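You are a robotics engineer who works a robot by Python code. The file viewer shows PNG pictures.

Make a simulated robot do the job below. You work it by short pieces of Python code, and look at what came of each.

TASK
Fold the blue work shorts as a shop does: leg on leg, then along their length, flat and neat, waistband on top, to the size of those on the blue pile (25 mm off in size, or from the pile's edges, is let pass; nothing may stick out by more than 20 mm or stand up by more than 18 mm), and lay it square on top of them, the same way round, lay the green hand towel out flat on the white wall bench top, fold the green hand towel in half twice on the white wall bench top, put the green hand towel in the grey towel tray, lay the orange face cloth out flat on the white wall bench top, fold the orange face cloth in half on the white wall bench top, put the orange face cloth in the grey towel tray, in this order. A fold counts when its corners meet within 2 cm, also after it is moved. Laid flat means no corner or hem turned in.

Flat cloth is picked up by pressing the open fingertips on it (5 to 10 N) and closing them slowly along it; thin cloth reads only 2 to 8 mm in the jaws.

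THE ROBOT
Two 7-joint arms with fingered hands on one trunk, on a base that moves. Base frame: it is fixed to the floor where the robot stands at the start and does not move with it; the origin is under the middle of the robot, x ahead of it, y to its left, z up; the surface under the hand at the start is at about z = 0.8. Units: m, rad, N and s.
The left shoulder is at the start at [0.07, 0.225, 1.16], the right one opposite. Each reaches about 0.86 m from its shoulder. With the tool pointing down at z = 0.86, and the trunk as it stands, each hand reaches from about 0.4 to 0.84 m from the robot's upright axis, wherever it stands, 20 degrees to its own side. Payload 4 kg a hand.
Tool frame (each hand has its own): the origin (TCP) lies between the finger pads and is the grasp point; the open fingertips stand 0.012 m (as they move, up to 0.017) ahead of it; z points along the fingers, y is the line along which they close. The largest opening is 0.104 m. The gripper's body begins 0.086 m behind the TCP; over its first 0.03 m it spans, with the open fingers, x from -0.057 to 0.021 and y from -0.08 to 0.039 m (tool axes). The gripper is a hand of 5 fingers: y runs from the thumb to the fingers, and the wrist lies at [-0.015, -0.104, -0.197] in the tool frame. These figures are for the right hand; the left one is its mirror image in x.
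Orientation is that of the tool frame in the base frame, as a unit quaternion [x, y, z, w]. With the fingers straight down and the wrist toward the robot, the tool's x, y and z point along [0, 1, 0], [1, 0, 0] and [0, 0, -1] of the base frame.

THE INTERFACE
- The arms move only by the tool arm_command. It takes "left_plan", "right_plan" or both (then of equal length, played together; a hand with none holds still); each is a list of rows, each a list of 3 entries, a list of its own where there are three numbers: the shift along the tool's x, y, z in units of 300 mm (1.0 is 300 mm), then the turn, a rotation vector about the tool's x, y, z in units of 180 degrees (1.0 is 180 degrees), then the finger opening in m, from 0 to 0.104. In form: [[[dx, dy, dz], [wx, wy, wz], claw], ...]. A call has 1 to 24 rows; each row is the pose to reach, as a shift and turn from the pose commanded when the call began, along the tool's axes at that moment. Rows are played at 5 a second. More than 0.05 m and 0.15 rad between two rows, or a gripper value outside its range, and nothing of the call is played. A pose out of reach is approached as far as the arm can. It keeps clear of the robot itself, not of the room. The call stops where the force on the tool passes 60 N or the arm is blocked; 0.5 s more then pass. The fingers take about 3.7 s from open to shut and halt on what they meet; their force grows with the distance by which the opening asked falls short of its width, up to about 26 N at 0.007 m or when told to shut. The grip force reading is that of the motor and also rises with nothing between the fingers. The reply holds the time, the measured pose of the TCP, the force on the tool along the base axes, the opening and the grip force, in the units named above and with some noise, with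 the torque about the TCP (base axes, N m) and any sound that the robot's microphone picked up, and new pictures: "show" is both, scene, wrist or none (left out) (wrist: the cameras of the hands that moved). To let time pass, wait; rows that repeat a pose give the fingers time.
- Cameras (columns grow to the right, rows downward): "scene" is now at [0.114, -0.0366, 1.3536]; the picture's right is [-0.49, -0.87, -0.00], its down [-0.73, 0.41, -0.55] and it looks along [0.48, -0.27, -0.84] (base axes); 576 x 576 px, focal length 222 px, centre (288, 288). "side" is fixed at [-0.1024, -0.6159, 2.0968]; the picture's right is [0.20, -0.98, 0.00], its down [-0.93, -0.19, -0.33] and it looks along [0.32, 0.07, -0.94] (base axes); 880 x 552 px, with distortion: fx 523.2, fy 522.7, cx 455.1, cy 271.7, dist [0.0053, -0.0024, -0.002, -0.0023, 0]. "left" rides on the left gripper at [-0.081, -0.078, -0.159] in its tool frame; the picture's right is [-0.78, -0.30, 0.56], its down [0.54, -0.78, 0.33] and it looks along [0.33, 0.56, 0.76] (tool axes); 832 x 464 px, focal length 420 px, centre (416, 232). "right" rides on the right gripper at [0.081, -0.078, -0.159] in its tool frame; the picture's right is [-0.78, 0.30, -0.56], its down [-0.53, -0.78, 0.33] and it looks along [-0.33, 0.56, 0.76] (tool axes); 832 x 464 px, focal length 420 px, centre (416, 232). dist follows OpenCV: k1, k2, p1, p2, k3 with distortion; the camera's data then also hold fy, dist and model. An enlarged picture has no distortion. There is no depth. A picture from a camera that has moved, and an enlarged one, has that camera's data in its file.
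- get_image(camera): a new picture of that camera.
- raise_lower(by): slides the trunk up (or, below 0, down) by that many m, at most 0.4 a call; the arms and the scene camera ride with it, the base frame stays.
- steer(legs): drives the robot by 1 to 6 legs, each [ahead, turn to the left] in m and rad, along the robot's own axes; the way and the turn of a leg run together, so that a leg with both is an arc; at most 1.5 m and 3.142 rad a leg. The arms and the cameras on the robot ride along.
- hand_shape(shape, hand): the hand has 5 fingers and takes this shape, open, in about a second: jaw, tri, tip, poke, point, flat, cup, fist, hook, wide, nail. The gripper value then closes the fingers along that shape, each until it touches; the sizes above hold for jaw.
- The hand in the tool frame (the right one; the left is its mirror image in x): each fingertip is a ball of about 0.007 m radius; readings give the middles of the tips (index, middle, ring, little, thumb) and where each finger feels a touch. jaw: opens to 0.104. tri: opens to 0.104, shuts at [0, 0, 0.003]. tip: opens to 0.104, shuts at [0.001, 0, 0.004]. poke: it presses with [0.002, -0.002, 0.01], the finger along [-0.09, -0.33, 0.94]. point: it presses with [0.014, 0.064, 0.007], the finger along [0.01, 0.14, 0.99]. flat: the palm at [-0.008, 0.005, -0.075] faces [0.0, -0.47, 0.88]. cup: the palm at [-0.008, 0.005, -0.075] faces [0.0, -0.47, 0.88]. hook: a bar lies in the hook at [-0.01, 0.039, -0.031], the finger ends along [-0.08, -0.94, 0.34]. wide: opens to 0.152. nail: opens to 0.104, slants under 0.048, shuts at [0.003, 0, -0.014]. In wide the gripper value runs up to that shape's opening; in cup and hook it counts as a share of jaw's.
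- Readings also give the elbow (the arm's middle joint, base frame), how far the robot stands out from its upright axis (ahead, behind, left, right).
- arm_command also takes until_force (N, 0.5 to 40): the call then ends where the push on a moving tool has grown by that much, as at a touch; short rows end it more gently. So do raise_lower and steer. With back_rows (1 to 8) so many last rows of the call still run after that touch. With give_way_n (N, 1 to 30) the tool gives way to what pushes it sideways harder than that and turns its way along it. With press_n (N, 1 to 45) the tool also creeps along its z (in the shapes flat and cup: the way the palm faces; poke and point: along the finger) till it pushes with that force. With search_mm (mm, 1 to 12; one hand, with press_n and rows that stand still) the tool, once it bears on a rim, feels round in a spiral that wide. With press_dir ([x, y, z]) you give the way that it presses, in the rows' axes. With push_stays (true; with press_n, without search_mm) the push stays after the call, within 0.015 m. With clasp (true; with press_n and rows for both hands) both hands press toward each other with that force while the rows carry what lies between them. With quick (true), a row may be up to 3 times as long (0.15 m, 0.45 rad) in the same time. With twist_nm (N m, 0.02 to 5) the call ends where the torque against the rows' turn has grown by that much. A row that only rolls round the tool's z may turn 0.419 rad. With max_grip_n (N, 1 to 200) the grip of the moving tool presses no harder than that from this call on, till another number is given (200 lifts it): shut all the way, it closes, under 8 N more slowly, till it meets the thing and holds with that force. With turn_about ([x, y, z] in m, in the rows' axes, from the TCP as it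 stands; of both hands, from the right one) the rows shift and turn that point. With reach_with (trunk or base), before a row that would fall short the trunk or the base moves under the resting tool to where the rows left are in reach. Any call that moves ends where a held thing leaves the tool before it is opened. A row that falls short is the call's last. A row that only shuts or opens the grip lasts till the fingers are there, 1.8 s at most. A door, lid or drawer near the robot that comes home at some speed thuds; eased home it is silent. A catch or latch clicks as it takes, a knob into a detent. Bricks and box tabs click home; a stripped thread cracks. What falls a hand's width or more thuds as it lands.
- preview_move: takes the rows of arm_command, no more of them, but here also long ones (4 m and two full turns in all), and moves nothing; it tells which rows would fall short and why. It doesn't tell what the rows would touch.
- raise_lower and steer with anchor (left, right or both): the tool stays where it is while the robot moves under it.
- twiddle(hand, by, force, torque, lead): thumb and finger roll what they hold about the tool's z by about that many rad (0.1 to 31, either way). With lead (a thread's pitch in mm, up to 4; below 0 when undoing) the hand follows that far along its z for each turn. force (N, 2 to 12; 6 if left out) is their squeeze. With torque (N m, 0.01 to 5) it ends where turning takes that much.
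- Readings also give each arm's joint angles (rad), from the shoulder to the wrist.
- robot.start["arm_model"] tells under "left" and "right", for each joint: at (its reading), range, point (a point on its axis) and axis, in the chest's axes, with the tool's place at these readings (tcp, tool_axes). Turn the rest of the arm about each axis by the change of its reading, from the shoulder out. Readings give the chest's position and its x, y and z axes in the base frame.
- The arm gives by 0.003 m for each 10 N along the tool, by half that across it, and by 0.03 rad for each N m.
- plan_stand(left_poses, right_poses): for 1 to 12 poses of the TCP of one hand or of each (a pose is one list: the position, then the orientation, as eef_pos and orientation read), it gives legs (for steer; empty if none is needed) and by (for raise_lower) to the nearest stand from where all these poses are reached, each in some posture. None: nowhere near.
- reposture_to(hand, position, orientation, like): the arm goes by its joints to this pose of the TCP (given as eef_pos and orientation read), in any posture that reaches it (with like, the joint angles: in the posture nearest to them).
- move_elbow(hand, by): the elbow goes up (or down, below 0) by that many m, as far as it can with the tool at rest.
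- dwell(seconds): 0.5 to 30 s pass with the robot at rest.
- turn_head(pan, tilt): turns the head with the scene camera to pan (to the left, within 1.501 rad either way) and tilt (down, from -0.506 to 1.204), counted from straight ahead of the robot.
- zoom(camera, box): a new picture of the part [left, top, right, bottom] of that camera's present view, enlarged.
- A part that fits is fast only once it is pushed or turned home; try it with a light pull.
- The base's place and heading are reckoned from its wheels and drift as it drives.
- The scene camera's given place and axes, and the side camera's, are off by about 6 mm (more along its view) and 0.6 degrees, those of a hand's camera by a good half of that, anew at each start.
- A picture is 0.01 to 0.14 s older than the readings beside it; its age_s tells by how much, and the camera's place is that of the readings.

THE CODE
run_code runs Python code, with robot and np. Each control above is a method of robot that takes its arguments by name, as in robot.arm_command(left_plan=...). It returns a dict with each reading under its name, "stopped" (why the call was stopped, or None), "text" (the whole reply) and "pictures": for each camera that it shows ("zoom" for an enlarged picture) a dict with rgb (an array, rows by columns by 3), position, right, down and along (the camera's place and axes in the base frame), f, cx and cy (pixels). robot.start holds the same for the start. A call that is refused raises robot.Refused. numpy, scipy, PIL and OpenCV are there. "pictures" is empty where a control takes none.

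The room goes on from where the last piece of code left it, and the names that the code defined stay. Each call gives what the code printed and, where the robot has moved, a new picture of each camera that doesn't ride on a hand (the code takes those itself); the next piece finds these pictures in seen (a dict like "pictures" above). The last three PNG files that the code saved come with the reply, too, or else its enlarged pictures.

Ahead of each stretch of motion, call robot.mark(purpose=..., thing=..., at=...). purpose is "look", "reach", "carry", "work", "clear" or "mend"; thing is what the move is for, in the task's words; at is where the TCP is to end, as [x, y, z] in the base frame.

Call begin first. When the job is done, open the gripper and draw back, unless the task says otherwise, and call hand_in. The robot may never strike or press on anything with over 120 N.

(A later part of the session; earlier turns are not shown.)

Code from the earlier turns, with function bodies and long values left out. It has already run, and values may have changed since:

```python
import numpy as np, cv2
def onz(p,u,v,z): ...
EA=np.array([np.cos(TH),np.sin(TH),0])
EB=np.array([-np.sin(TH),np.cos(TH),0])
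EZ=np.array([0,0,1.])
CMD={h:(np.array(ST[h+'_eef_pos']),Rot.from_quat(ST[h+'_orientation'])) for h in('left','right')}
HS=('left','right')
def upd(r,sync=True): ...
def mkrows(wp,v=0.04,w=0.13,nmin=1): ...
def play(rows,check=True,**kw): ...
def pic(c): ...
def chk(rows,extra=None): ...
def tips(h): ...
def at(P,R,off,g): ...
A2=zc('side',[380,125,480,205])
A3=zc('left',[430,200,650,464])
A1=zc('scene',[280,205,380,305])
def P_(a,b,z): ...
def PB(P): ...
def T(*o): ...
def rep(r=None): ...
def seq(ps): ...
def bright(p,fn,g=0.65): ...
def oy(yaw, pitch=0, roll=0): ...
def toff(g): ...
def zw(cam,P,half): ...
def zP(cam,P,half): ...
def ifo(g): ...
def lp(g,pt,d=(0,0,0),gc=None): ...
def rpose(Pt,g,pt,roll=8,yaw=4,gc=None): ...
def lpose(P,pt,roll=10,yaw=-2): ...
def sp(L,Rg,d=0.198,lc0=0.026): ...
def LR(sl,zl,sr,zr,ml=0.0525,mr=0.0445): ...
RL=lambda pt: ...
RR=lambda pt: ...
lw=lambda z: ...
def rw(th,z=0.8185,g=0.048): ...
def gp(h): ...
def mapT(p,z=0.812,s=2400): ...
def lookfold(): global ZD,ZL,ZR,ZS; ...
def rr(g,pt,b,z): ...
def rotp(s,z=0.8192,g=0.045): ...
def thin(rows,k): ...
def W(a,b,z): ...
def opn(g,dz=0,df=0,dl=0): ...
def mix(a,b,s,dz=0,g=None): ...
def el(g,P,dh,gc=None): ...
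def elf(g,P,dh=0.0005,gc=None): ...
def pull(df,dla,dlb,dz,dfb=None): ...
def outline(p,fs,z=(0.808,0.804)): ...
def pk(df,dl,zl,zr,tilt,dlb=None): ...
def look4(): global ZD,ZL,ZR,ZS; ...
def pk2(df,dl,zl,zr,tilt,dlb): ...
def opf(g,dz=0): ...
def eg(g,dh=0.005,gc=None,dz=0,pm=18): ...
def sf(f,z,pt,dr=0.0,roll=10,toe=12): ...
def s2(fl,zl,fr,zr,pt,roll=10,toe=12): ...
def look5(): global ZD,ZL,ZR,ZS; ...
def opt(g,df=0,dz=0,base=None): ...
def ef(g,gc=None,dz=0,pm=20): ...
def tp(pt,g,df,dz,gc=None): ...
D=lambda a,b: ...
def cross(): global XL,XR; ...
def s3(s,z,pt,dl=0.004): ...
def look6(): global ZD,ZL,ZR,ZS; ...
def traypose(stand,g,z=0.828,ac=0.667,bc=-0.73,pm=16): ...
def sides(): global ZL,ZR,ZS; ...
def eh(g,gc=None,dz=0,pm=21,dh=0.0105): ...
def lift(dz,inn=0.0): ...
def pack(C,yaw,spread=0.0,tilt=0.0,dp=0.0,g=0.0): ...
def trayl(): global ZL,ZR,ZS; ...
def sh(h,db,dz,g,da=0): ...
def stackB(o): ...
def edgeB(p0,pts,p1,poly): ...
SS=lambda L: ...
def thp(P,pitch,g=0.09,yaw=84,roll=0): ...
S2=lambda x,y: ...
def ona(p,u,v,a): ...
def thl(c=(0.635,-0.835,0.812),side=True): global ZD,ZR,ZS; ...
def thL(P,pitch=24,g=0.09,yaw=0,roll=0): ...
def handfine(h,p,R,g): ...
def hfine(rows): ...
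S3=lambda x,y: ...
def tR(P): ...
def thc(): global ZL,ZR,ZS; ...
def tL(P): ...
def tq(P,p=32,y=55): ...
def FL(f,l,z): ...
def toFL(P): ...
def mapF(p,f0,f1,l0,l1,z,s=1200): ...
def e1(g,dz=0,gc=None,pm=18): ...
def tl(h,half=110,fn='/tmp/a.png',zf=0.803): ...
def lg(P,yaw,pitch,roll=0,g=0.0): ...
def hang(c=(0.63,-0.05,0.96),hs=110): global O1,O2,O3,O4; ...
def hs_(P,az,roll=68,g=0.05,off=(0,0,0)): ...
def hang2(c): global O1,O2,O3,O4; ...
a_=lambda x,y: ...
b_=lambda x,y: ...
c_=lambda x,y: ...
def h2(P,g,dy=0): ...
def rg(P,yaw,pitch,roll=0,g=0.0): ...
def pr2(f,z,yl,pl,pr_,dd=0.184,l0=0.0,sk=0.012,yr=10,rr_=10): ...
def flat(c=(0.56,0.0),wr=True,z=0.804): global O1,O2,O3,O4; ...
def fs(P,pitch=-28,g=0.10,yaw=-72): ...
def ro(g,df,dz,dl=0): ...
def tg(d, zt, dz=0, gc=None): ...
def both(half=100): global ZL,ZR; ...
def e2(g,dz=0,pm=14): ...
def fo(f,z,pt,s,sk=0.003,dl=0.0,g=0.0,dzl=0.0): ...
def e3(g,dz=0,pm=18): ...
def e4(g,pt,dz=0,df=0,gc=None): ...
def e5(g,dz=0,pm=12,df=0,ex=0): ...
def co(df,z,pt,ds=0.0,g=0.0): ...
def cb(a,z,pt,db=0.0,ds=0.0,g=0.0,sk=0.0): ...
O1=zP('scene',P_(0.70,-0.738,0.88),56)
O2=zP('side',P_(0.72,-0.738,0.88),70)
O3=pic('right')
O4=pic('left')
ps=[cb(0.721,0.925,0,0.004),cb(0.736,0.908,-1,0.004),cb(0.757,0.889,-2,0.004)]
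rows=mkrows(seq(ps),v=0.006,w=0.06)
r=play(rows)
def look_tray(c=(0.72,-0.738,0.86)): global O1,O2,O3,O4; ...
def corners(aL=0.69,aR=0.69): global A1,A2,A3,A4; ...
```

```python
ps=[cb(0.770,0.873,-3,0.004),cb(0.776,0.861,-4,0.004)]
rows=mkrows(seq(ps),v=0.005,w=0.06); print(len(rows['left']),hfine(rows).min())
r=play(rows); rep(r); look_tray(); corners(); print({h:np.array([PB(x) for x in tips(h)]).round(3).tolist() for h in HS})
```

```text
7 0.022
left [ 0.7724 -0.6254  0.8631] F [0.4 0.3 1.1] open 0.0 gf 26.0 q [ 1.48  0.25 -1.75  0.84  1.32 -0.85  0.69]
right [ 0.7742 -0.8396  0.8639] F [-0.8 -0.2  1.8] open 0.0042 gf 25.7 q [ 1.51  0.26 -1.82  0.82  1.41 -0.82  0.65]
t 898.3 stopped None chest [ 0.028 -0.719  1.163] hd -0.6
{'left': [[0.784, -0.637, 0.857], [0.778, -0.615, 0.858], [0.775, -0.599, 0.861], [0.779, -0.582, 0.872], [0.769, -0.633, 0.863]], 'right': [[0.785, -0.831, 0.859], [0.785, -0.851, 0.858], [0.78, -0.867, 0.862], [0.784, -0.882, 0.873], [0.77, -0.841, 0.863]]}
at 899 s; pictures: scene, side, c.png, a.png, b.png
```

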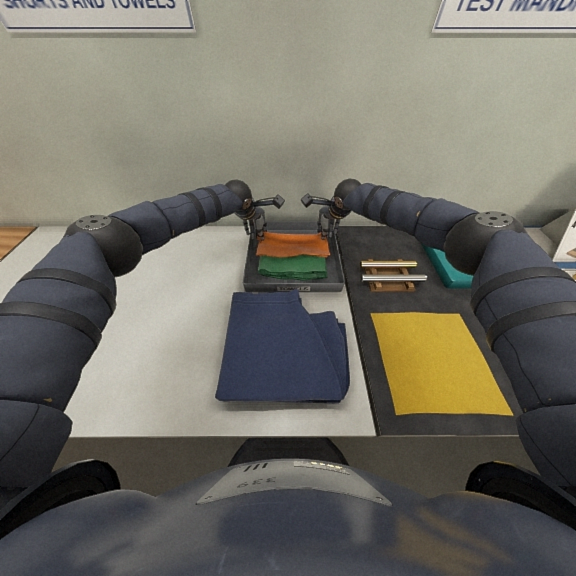

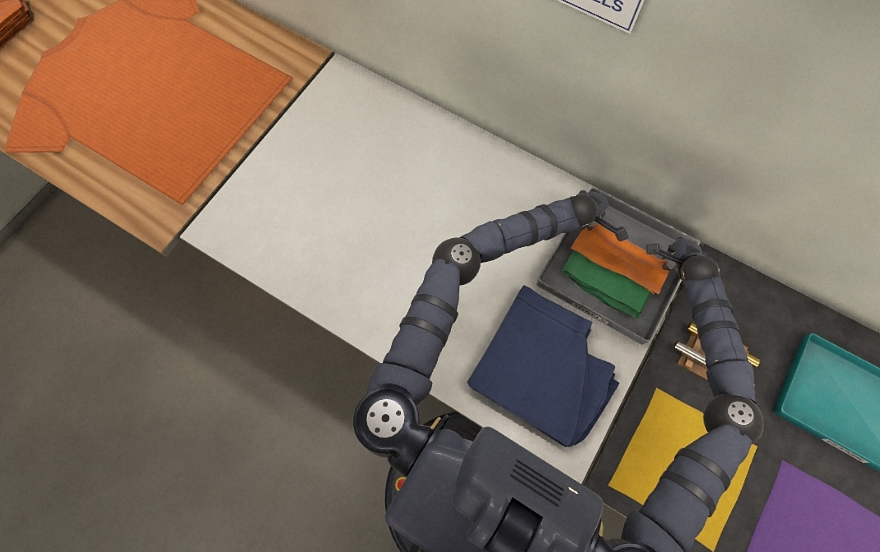

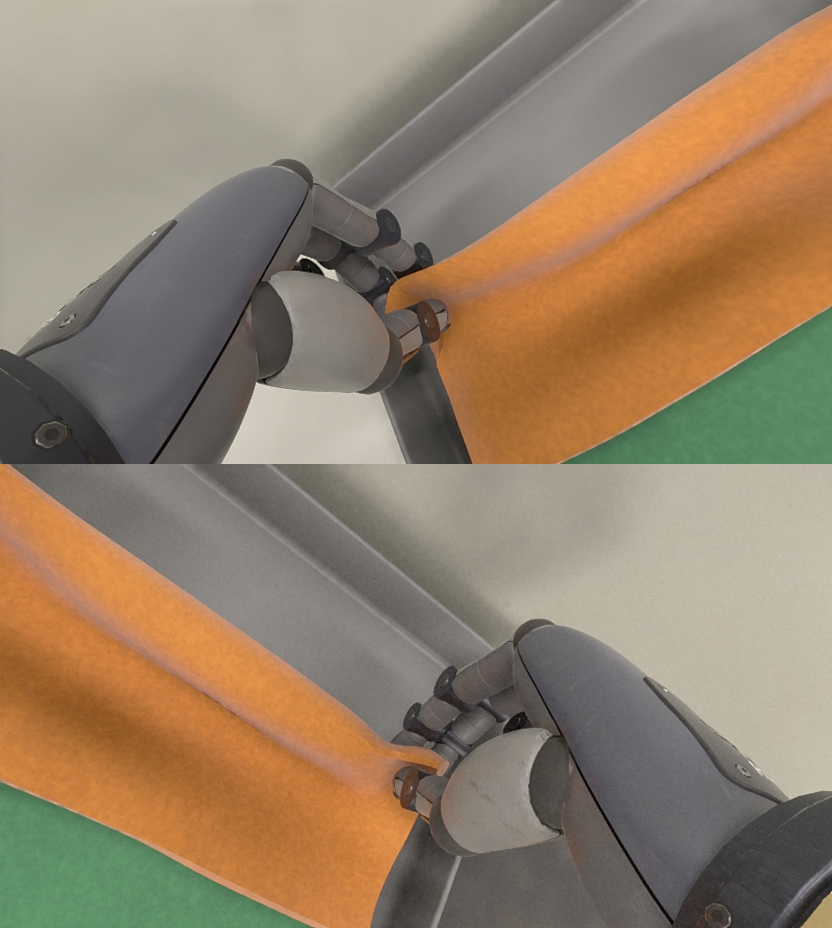

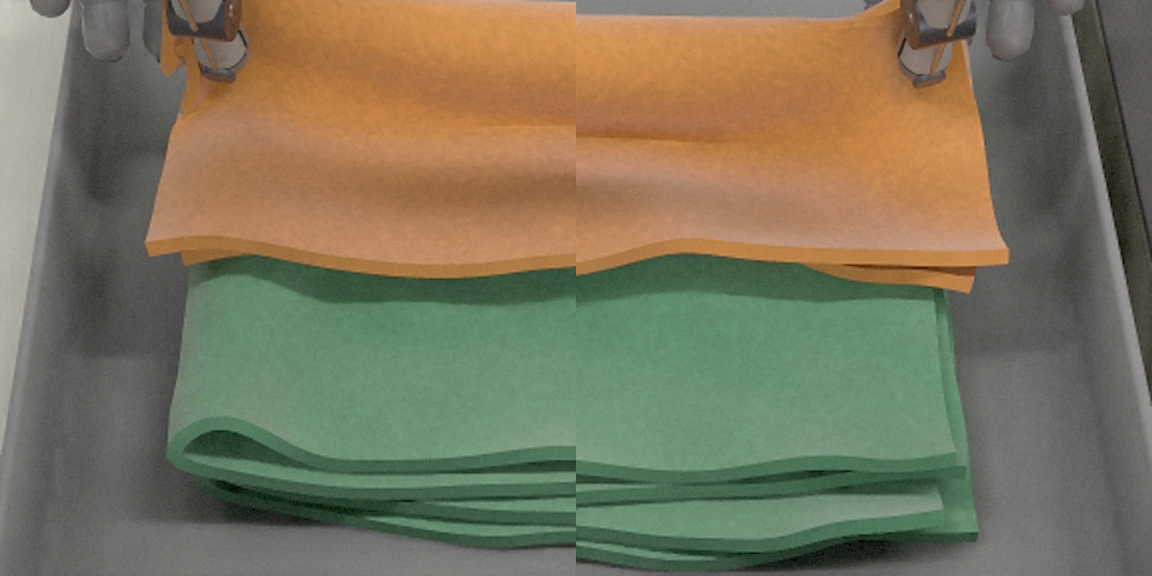

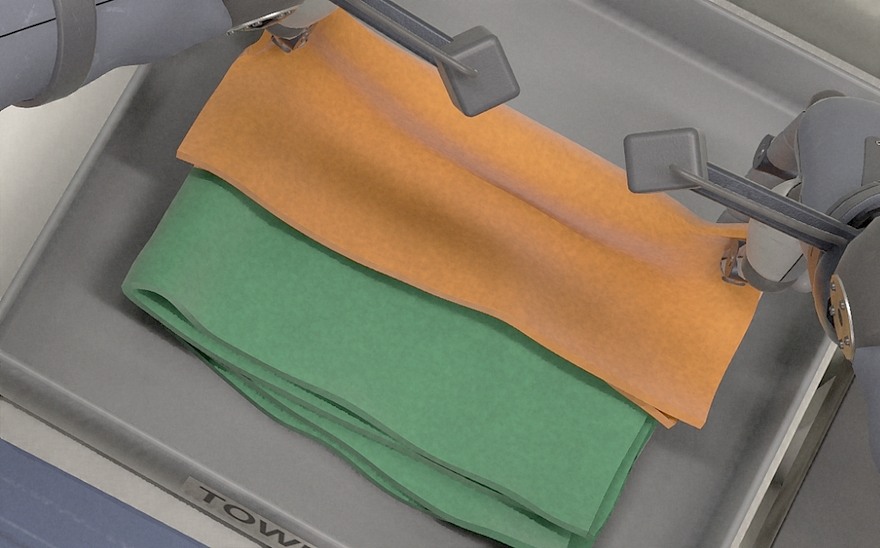

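```python
S0=pic('scene'); print('wall foot',[PB(onz(S0,u,226.3,0.80)).round(3).tolist() for u in (150,200)])
print('L top',T((A1,147,247),(A3,177,156)),'R top',T((A2,1008-576,256),(A3,704,427)),'R bot',T((A2,971-576,285),(A3,674,425)))
ps=[cb(0.790,0.861,0,0.004),cb(0.802,0.860,4,0.004)]
rows=mkrows(seq(ps),v=0.004,w=0.06); print(len(rows['left']),hfine(rows).min(),chk(rows))
r=play(rows); rep(r); look_tray(); corners(); print({h:np.array([PB(x) for x in tips(h)]).round(3).tolist() for h in HS})
```

```text
wall foot [[0.918, -0.155, 0.8], [0.917, -0.36, 0.8]]
[ 0.6959 -0.6144  0.8508] [0.0001 0.0001]
[ 0.7071 -0.8615  0.8397] [0.0005 0.0005]
[ 0.706  -0.8523  0.8296] [0.0004 0.0004]
L top [ 0.69593908 -0.614443    0.85081273] R top [ 0.70710658 -0.86151621  0.83974623] R bot [ 0.70601048 -0.85226075  0.82962433]
7 0.022 every row is in reach
left [ 0.7981 -0.6255  0.8619] F [0.3 1.  0. ] open 0.0 gf 26.3 q [ 1.47  0.24 -1.8   0.83  1.22 -0.7   0.78]
right [ 0.7994 -0.8398  0.8623] F [-2.3  0.3  1.2] open 0.0042 gf 25.9 q [ 1.5   0.25 -1.88  0.82  1.3  -0.66  0.76]
t 900.5 stopped None chest [ 0.028 -0.72   1.164] hd -0.6
{'left': [[0.812, -0.638, 0.858], [0.805, -0.616, 0.857], [0.801, -0.599, 0.86], [0.804, -0.582, 0.871], [0.795, -0.633, 0.861]], 'right': [[0.811, -0.831, 0.86], [0.811, -0.851, 0.858], [0.805, -0.867, 0.861], [0.808, -0.882, 0.872], [0.795, -0.841, 0.86]]}
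at 901 s; pictures: scene, side, c.png, a.png, b.png
```

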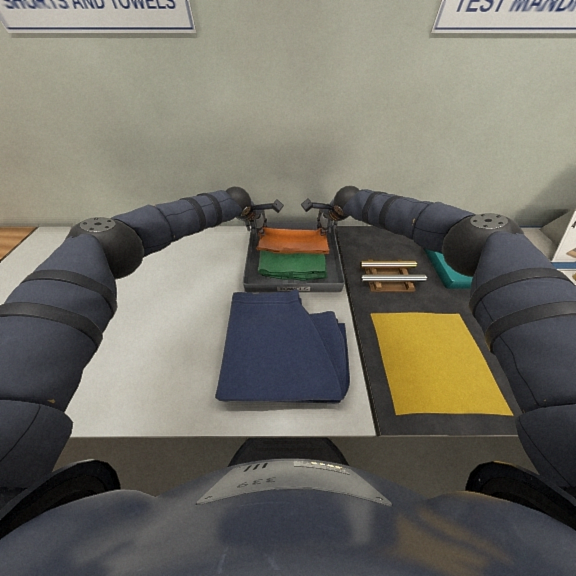

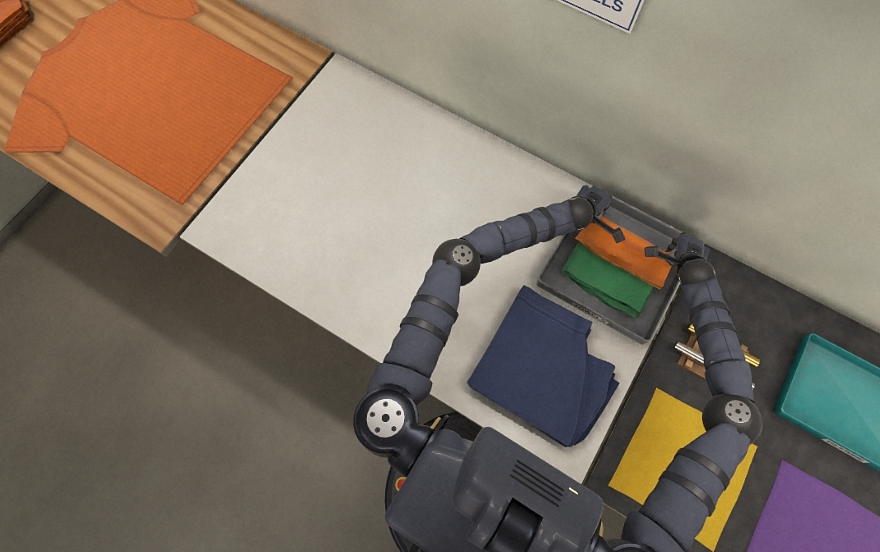

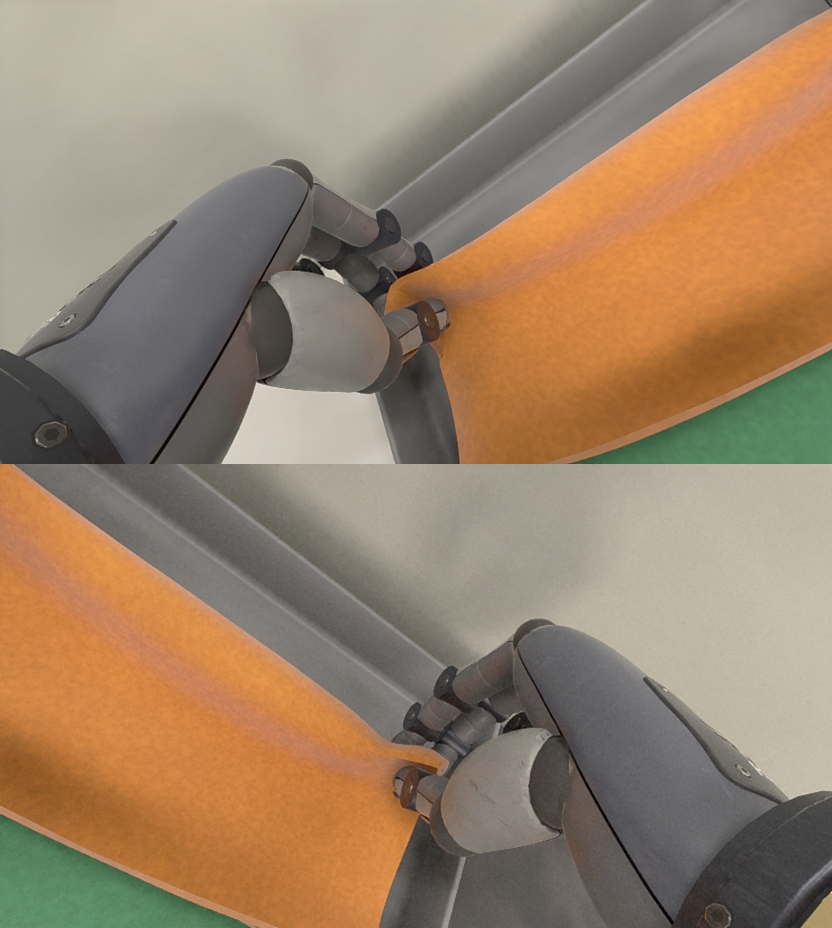

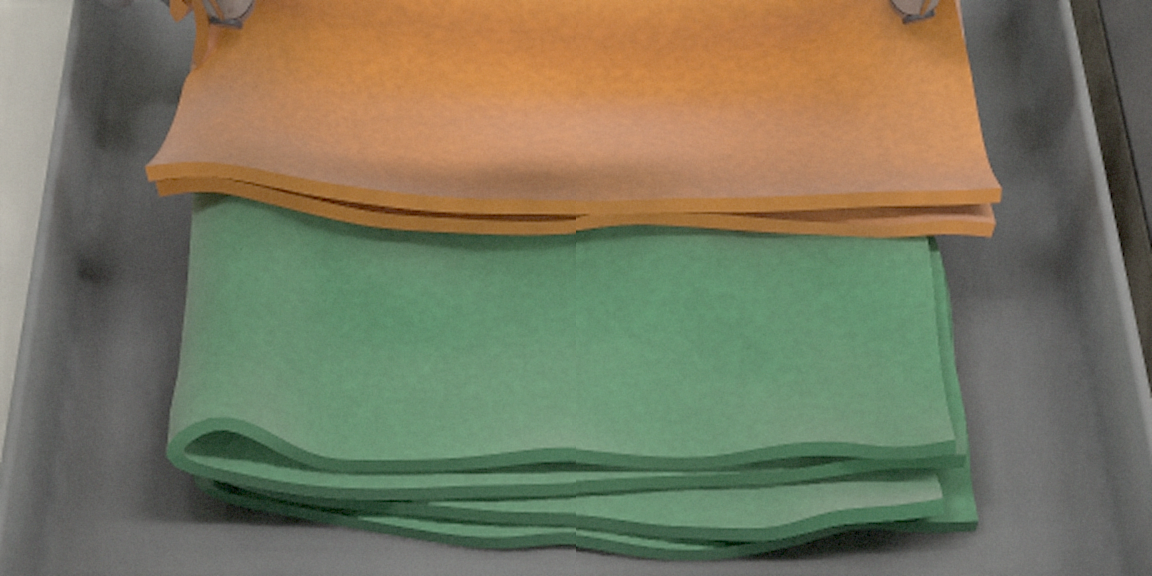

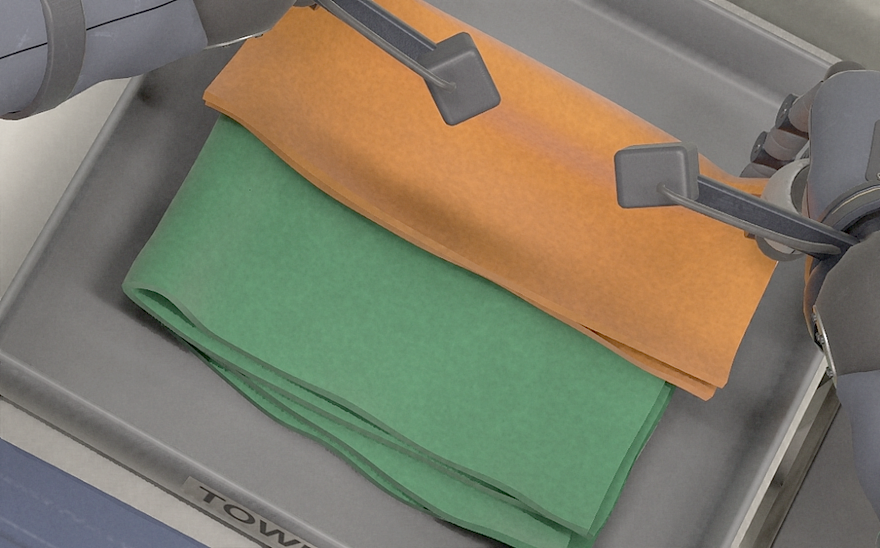

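```python
wb=cb(0.802,0.860,4,0.004)
def rel(g,pt,dz=0,da=0):
    o={}
    for h in HS:
        T0=wb[h][0]+wb[h][1].apply(toff(0.003)); R=oy(-5 if h=='left' else 4,pt,-3 if h=='left' else 3)
        o[h]=at(T0+EZ*dz+EA*da,R,toff(g),g)
    return o
rows=seq([rel(0.008,4),rel(0.014,5),rel(0.020,6),rel(0.026,7),rel(0.032,8,0,-0.001),rel(0.038,9,0,-0.002),rel(0.042,10,0,-0.003),rel(0.042,10,0,-0.003)])
print(chk(rows),hfine(rows).min())
A,ra=handfine('right',*rows['right'][-1]); print('max a',(np.array([PB(x)[0] for x in A])+ra).max())
robot.mark(purpose='clear',thing='folded orange face cloth',at=rows['right'][-1][0].tolist())
r=play(rows); rep(r); look_tray((0.76,-0.738,0.85))
```

```text
every row is in reach 0.025
max a 0.8648166012042
left [ 0.8137 -0.627   0.8662] F [ 0.1  1.1 -0.3] open 0.0429 gf 0.0 q [ 1.46  0.24 -1.82  0.84  1.08 -0.62  0.9 ]
right [ 0.8159 -0.8386  0.8668] F [-2.1  0.5 -0.5] open 0.0426 gf 0.0 q [ 1.49  0.25 -1.9   0.83  1.16 -0.57  0.89]
t 902.5 stopped None chest [ 0.028 -0.72   1.164] hd -0.6
at 903 s; pictures: scene, side, a.png, b.png, c.png
```

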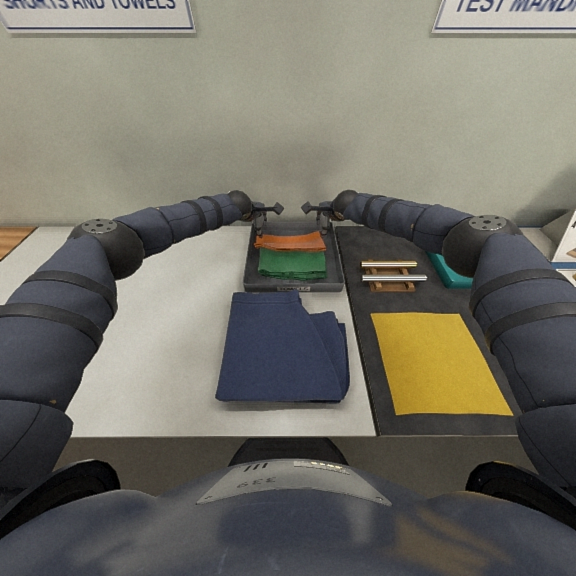

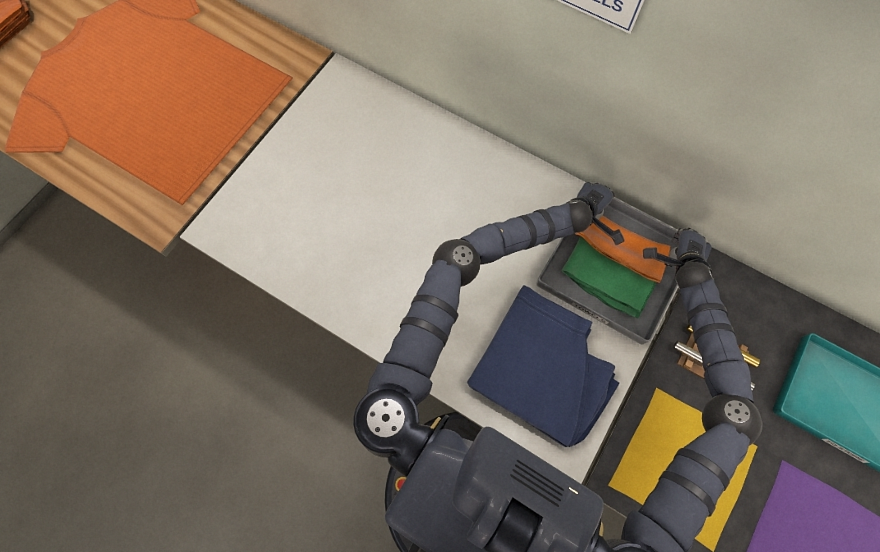

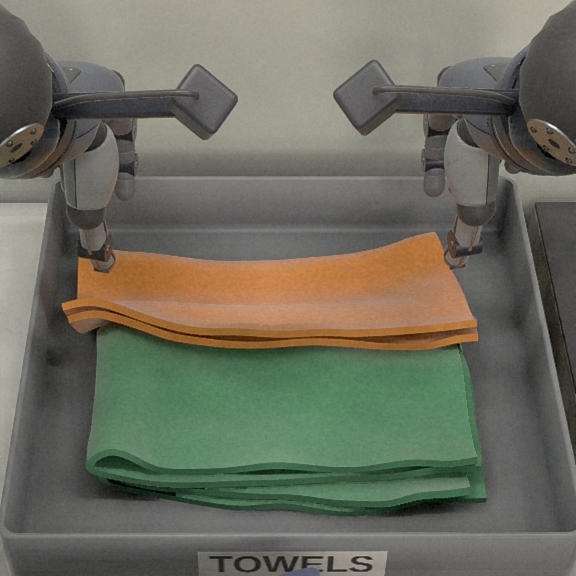

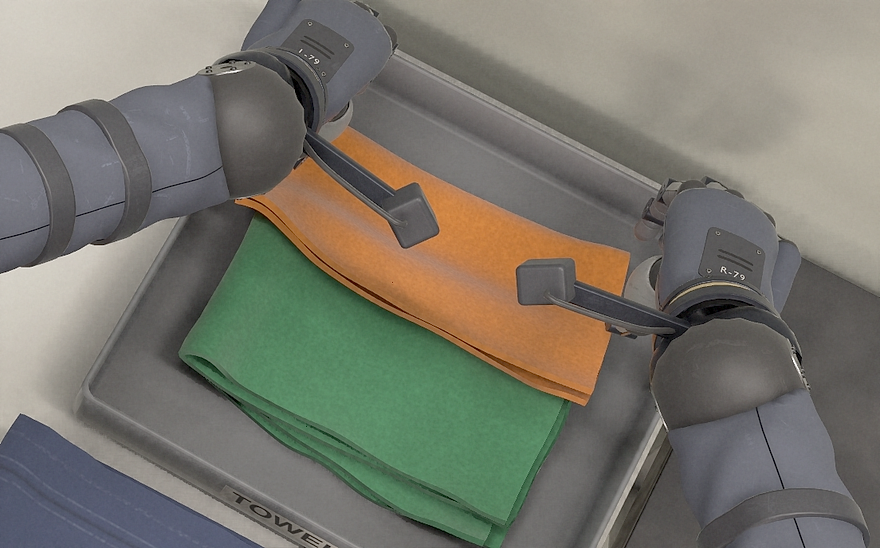

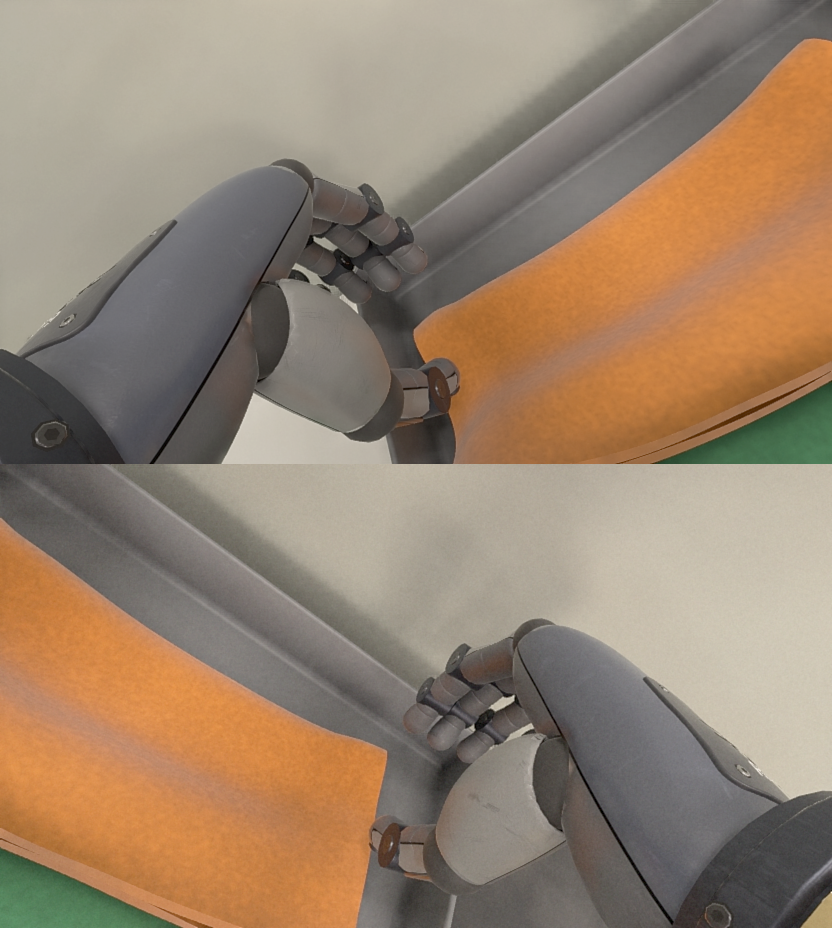

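```python
A1=zP('scene',P_(0.74,-0.64,0.85),24); A2=zP('scene',P_(0.74,-0.82,0.84),24)
bright({'rgb':np.hstack([A1['rgb'],A2['rgb']])},'/tmp/a.png',0.6)
A3=zP('side',P_(0.76,-0.70,0.84),46); bright(A3,'/tmp/b.png',0.6)
print('L top'); T((O1,63,306),(O2,236,202)); print('R top'); T((O1,477,323),(O2,587,396)); print('R bot'); T((O1,478,337),(O2,585,404))
print('fold R'); T((O1,436,233),(O3,386,751-464),(O4,812,39),(O2,630,252)); print('fold L'); T((O1,79,256),(O4,414,331))
print({h:np.array([PB(x) for x in tips(h)]).round(3).tolist() for h in HS})
```

```text
L top
[ 0.73   -0.6059  0.8669] [0.0004 0.0004]
R top
[ 0.7371 -0.8486  0.846 ] [0.0008 0.0008]
R bot
[ 0.7373 -0.8513  0.8347] [0.0003 0.0003]
fold R
[ 0.8469 -0.8362  0.8278] [0.001  0.0009 0.0021 0.0021]
fold L
[ 0.8416 -0.5988  0.8146] [0.0014 0.0014]
{'left': [[0.843, -0.635, 0.868], [0.843, -0.619, 0.867], [0.846, -0.601, 0.87], [0.846, -0.586, 0.881], [0.786, -0.624, 0.859]], 'right': [[0.843, -0.831, 0.869], [0.845, -0.848, 0.867], [0.847, -0.864, 0.87], [0.848, -0.879, 0.881], [0.788, -0.84, 0.859]]}
at 903 s; pictures: a.png, b.png
```

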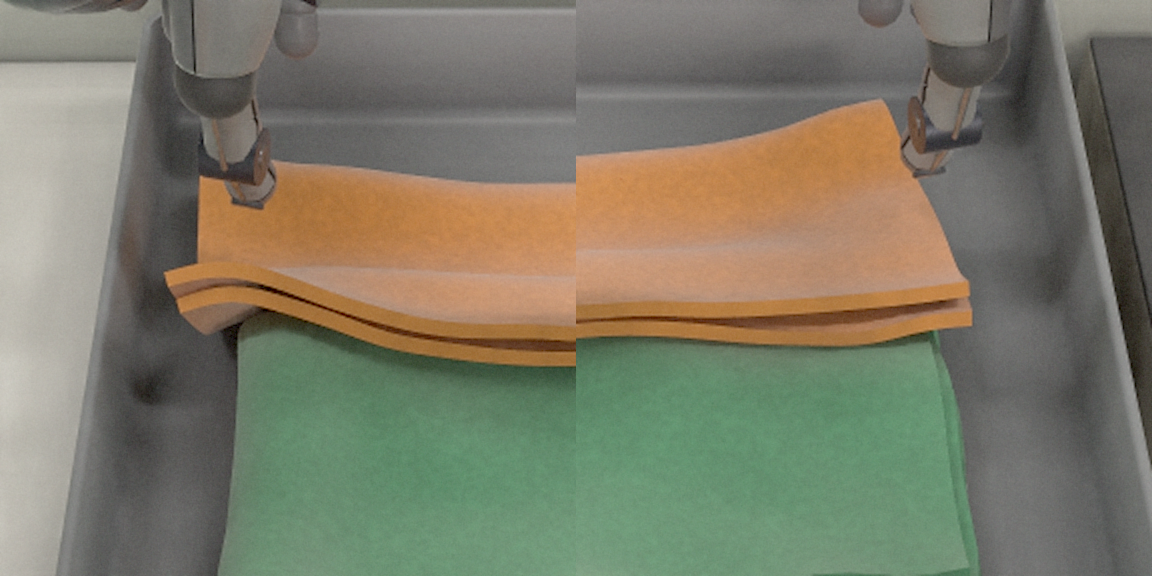

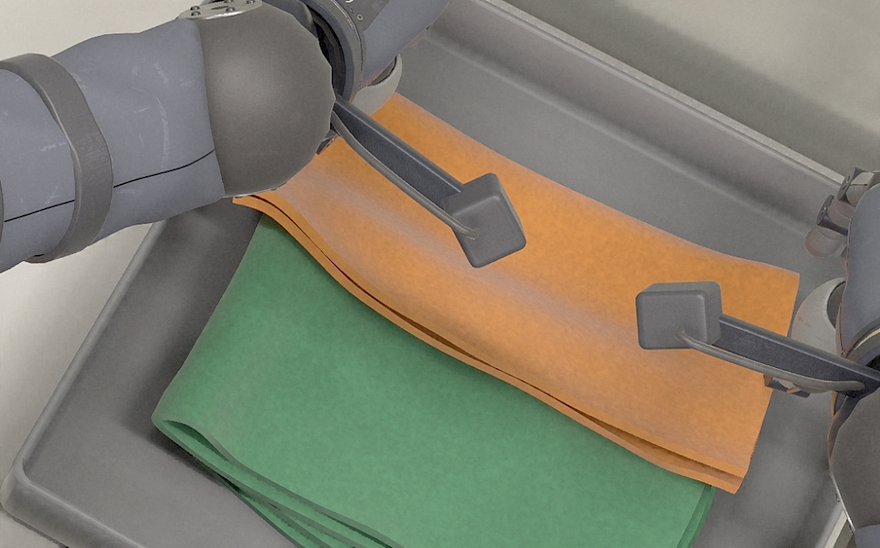

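```python
def wd(a,z,s,pt,g):
    return {'left':(P_(a,-0.722+s,z),oy(-5,pt,-3),g),'right':(P_(a,-0.722-s,z),oy(4,pt,3),g)}
p0={h:(CMD[h][0]+EZ*0.035-EA*0.004,CMD[h][1],0.046) for h in HS}
p1={h:(CMD[h][0]+EZ*0.085-EA*0.04+EB*(0.015 if h=='left' else -0.015),CMD[h][1],0.06) for h in HS}
rows=mkrows(seq([p0,p1,wd(0.66,1.0,0.19,18,0.085),wd(0.53,1.02,0.26,25,0.1)]),v=0.024,w=0.08)
print(len(rows['left']),chk(rows),hfine(rows).min())
robot.mark(purpose='clear',thing='folded orange face cloth',at=rows['right'][-1][0].tolist())
r=play(rows); r2=robot.dwell(seconds=1.5); upd(r2,False); rep(r)
O1=zP('scene',P_(0.73,-0.738,0.84),48); bright(O1,'/tmp/a.png',0.7)
O2=zP('side',P_(0.73,-0.738,0.84),66); bright(O2,'/tmp/b.png',0.7)
O3=pic('right'); O4=pic('left'); bright({'rgb':np.vstack([O4['rgb'],O3['rgb']])},'/tmp/c.png',0.7)
```

```text
17 every row is in reach 0.025
left [ 0.5294 -0.4615  1.0208] F [0.4 1.7 1.3] open 0.098 gf 0.1 q [ 1.75  1.43 -1.8   2.41  0.56 -0.93  1.3 ]
right [ 0.5291 -0.9824  1.0208] F [-1.6  0.5  1.1] open 0.0961 gf 0.1 q [ 1.86  1.4  -1.92  2.4   0.55 -0.92  1.33]
t 908.8 stopped None chest [ 0.028 -0.72   1.163] hd -0.6
at 909 s; pictures: scene, side, a.png, b.png, c.png
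```

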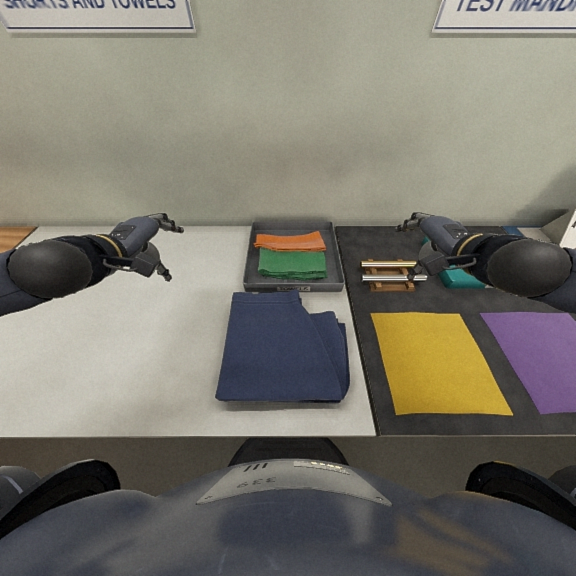

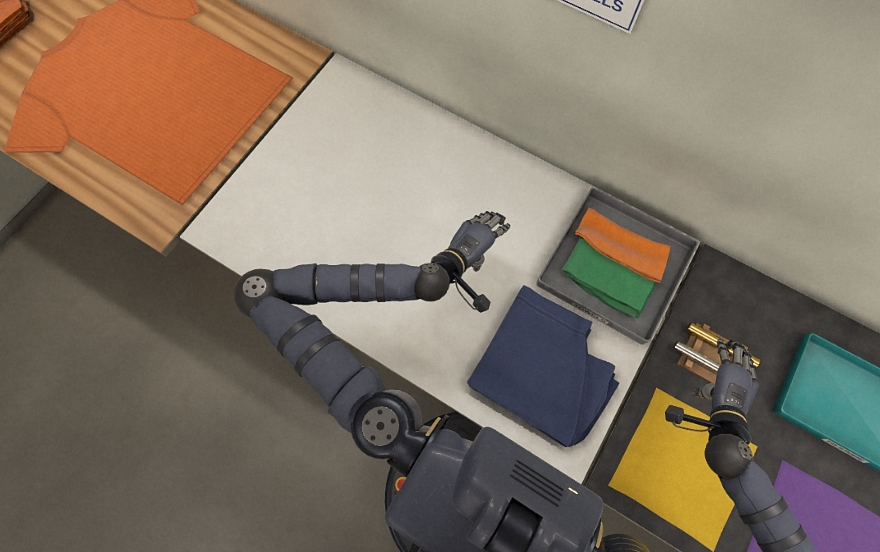

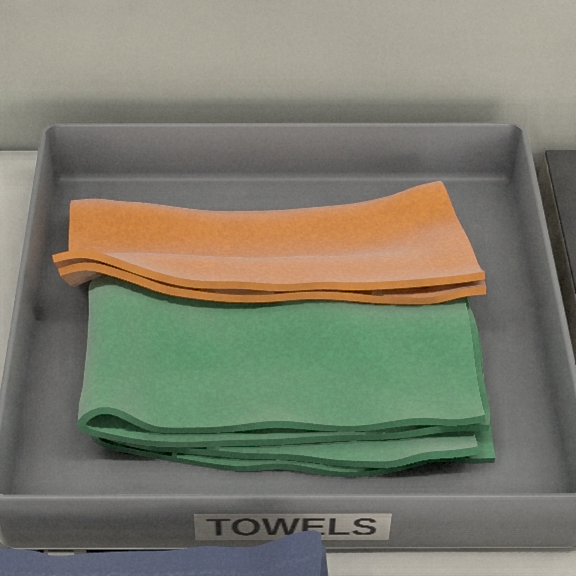

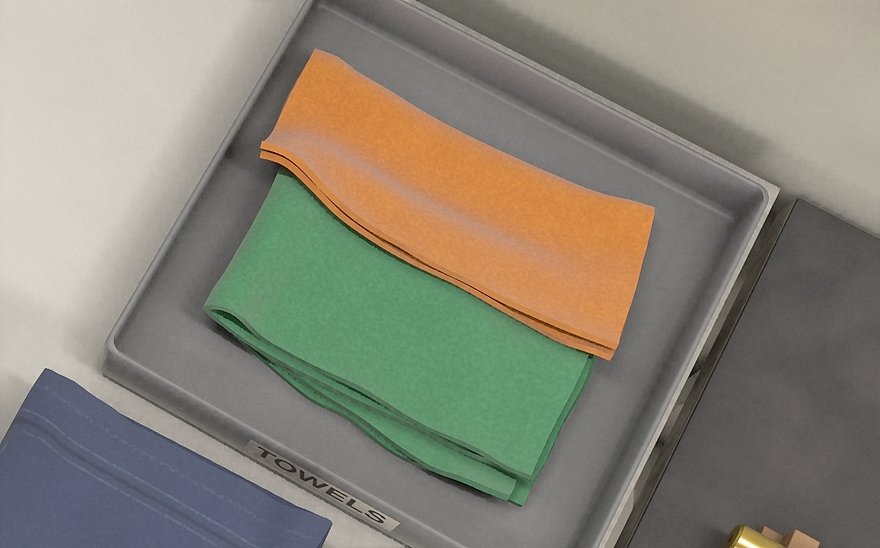

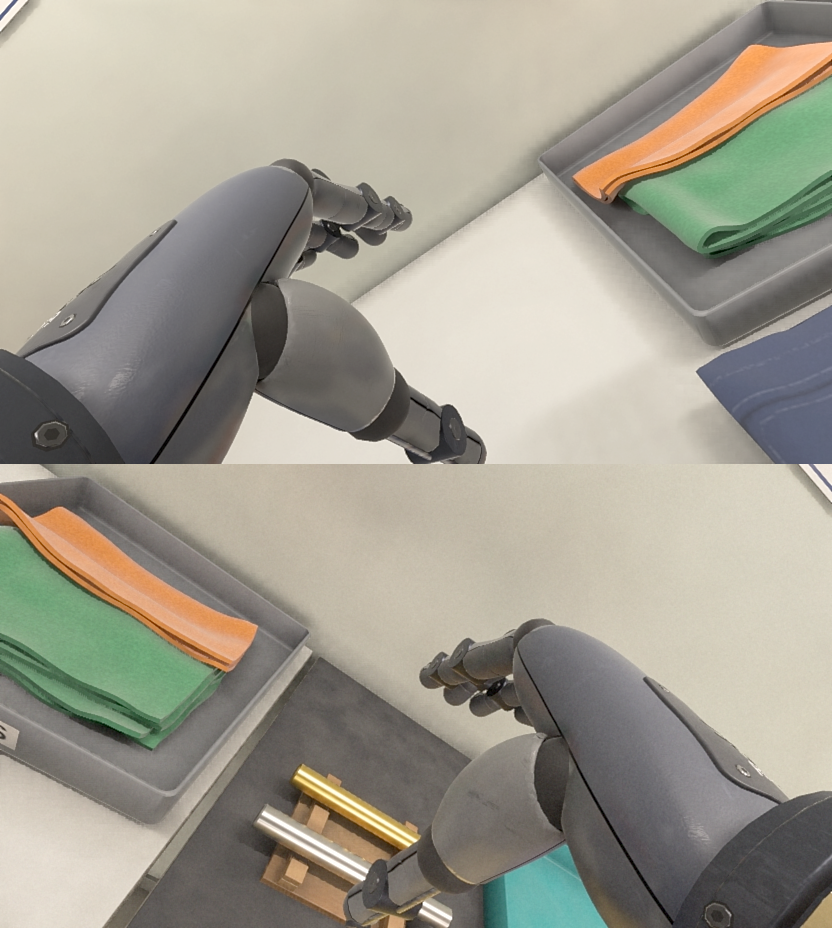

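```python
B1=zP('scene',P_(0.66,-0.83,0.82),24); B2=zP('side',P_(0.66,-0.83,0.82),46); B3=zw('right',P_(0.645,-0.843,0.82),45)
bright(B1,'/tmp/a.png',0.6); bright(B2,'/tmp/b.png',0.6); bright(B3,'/tmp/c.png',0.6)
```

```text
at 909 s; pictures: a.png, b.png, c.png
```

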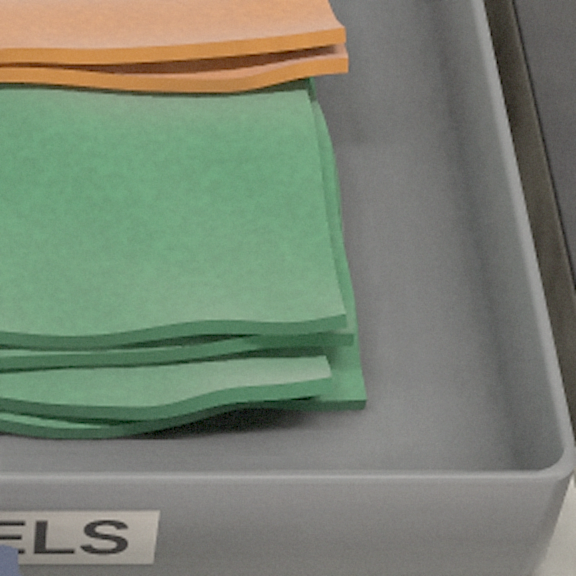

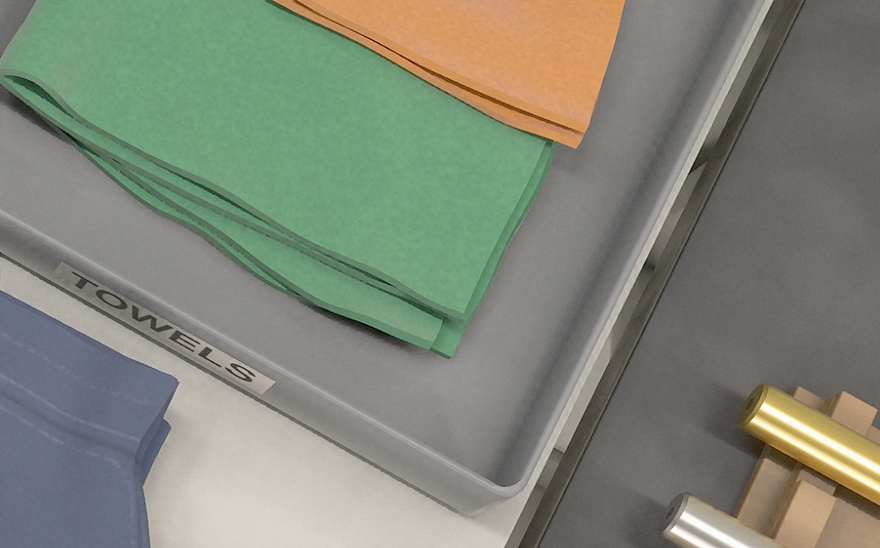

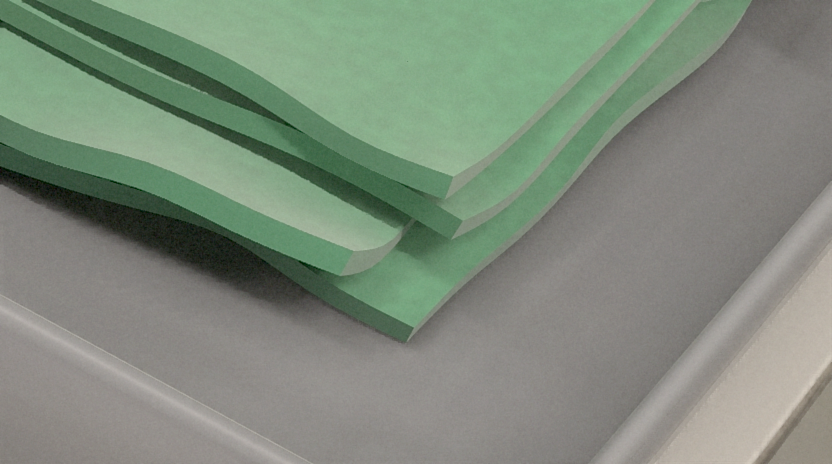

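```python
C={'Bo':T((B1,346,322),(B2,465,318),(B3,449,187)),'Bi':T((B1,353,339),(B2,465,324),(B3,457,229)),'Ai':T((B1,331,385),(B2,432,346),(B3,348,264)),'Ao':T((B1,366,404),(B2,451,356),(B3,410,335))}
import itertools
for a_,b_ in itertools.combinations(C,2): d=C[a_]-C[b_]; print(a_,b_,'plan',round(np.linalg.norm(d[:2])*1000,1),'3D',round(np.linalg.norm(d)*1000,1))
rt=T((B1,346,35),(B2,583,133)); rb=T((B1,347,65),(B2,577,146)); print('cloth R',np.linalg.norm(rt-rb).round(4))
lt=T((O1,54,259),(O2,261,145)); lb=T((O1,59,272),(O2,261,156)); print('cloth L',np.linalg.norm(lt-lb).round(4))
Z=zP('side',P_(0.42,-0.72,0.85),95); bright(Z,'/tmp/a.png',0.55)
Z2=zP('scene',P_(0.42,-0.72,0.85),85); bright(Z2,'/tmp/b.png',0.55)
```

```text
[ 0.6456 -0.8426  0.8284] [0.0025 0.0008 0.0028]
[ 0.6474 -0.8458  0.819 ] [0.0021 0.0008 0.0026]
[ 0.6319 -0.8381  0.8178] [0.0021 0.0009 0.0028]
[ 0.6375 -0.8497  0.8033] [0.0021 0.0004 0.0025]
Bo Bi plan 3.7 3D 10.2
Bo Ai plan 14.5 3D 18.0
Bo Ao plan 10.8 3D 27.3
Bi Ai plan 17.3 3D 17.4
Bi Ao plan 10.6 3D 18.9
Ai Ao plan 12.9 3D 19.4
[ 0.7394 -0.8496  0.8441] [0.0002 0.0002]
[ 0.7375 -0.8513  0.8343] [0.0001 0.0001]
cloth R 0.0101
[ 0.7439 -0.6028  0.8539] [0.0001 0.0001]
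[ 0.7401 -0.6057  0.8477] [0.0004 0.0004]
cloth L 0.0078
at 909 s; pictures: a.png, b.png
```

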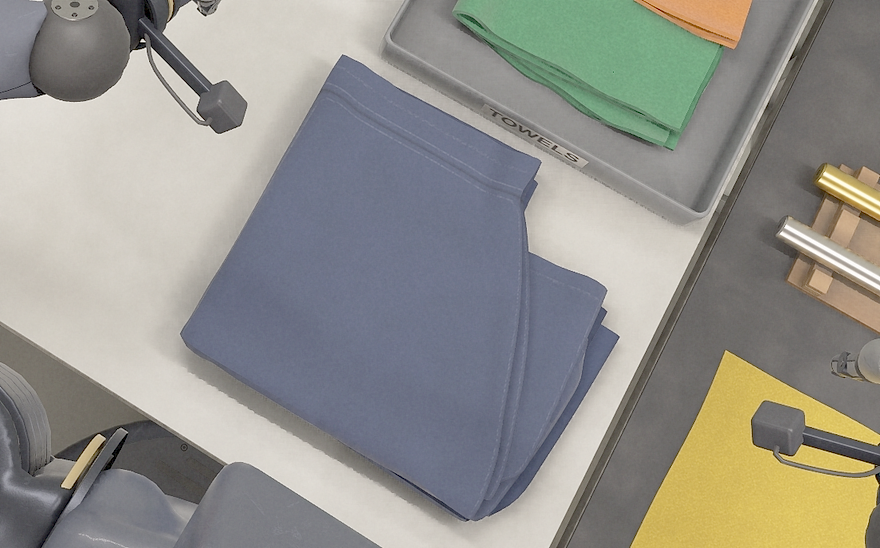

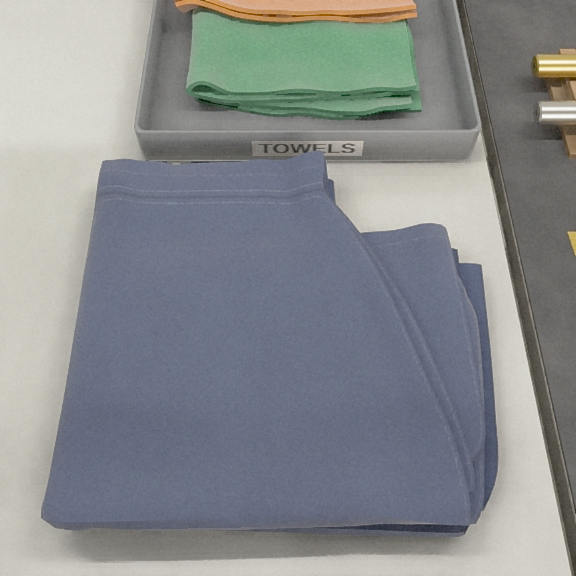

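Request:
hand_in()

```text
Handed in.
```

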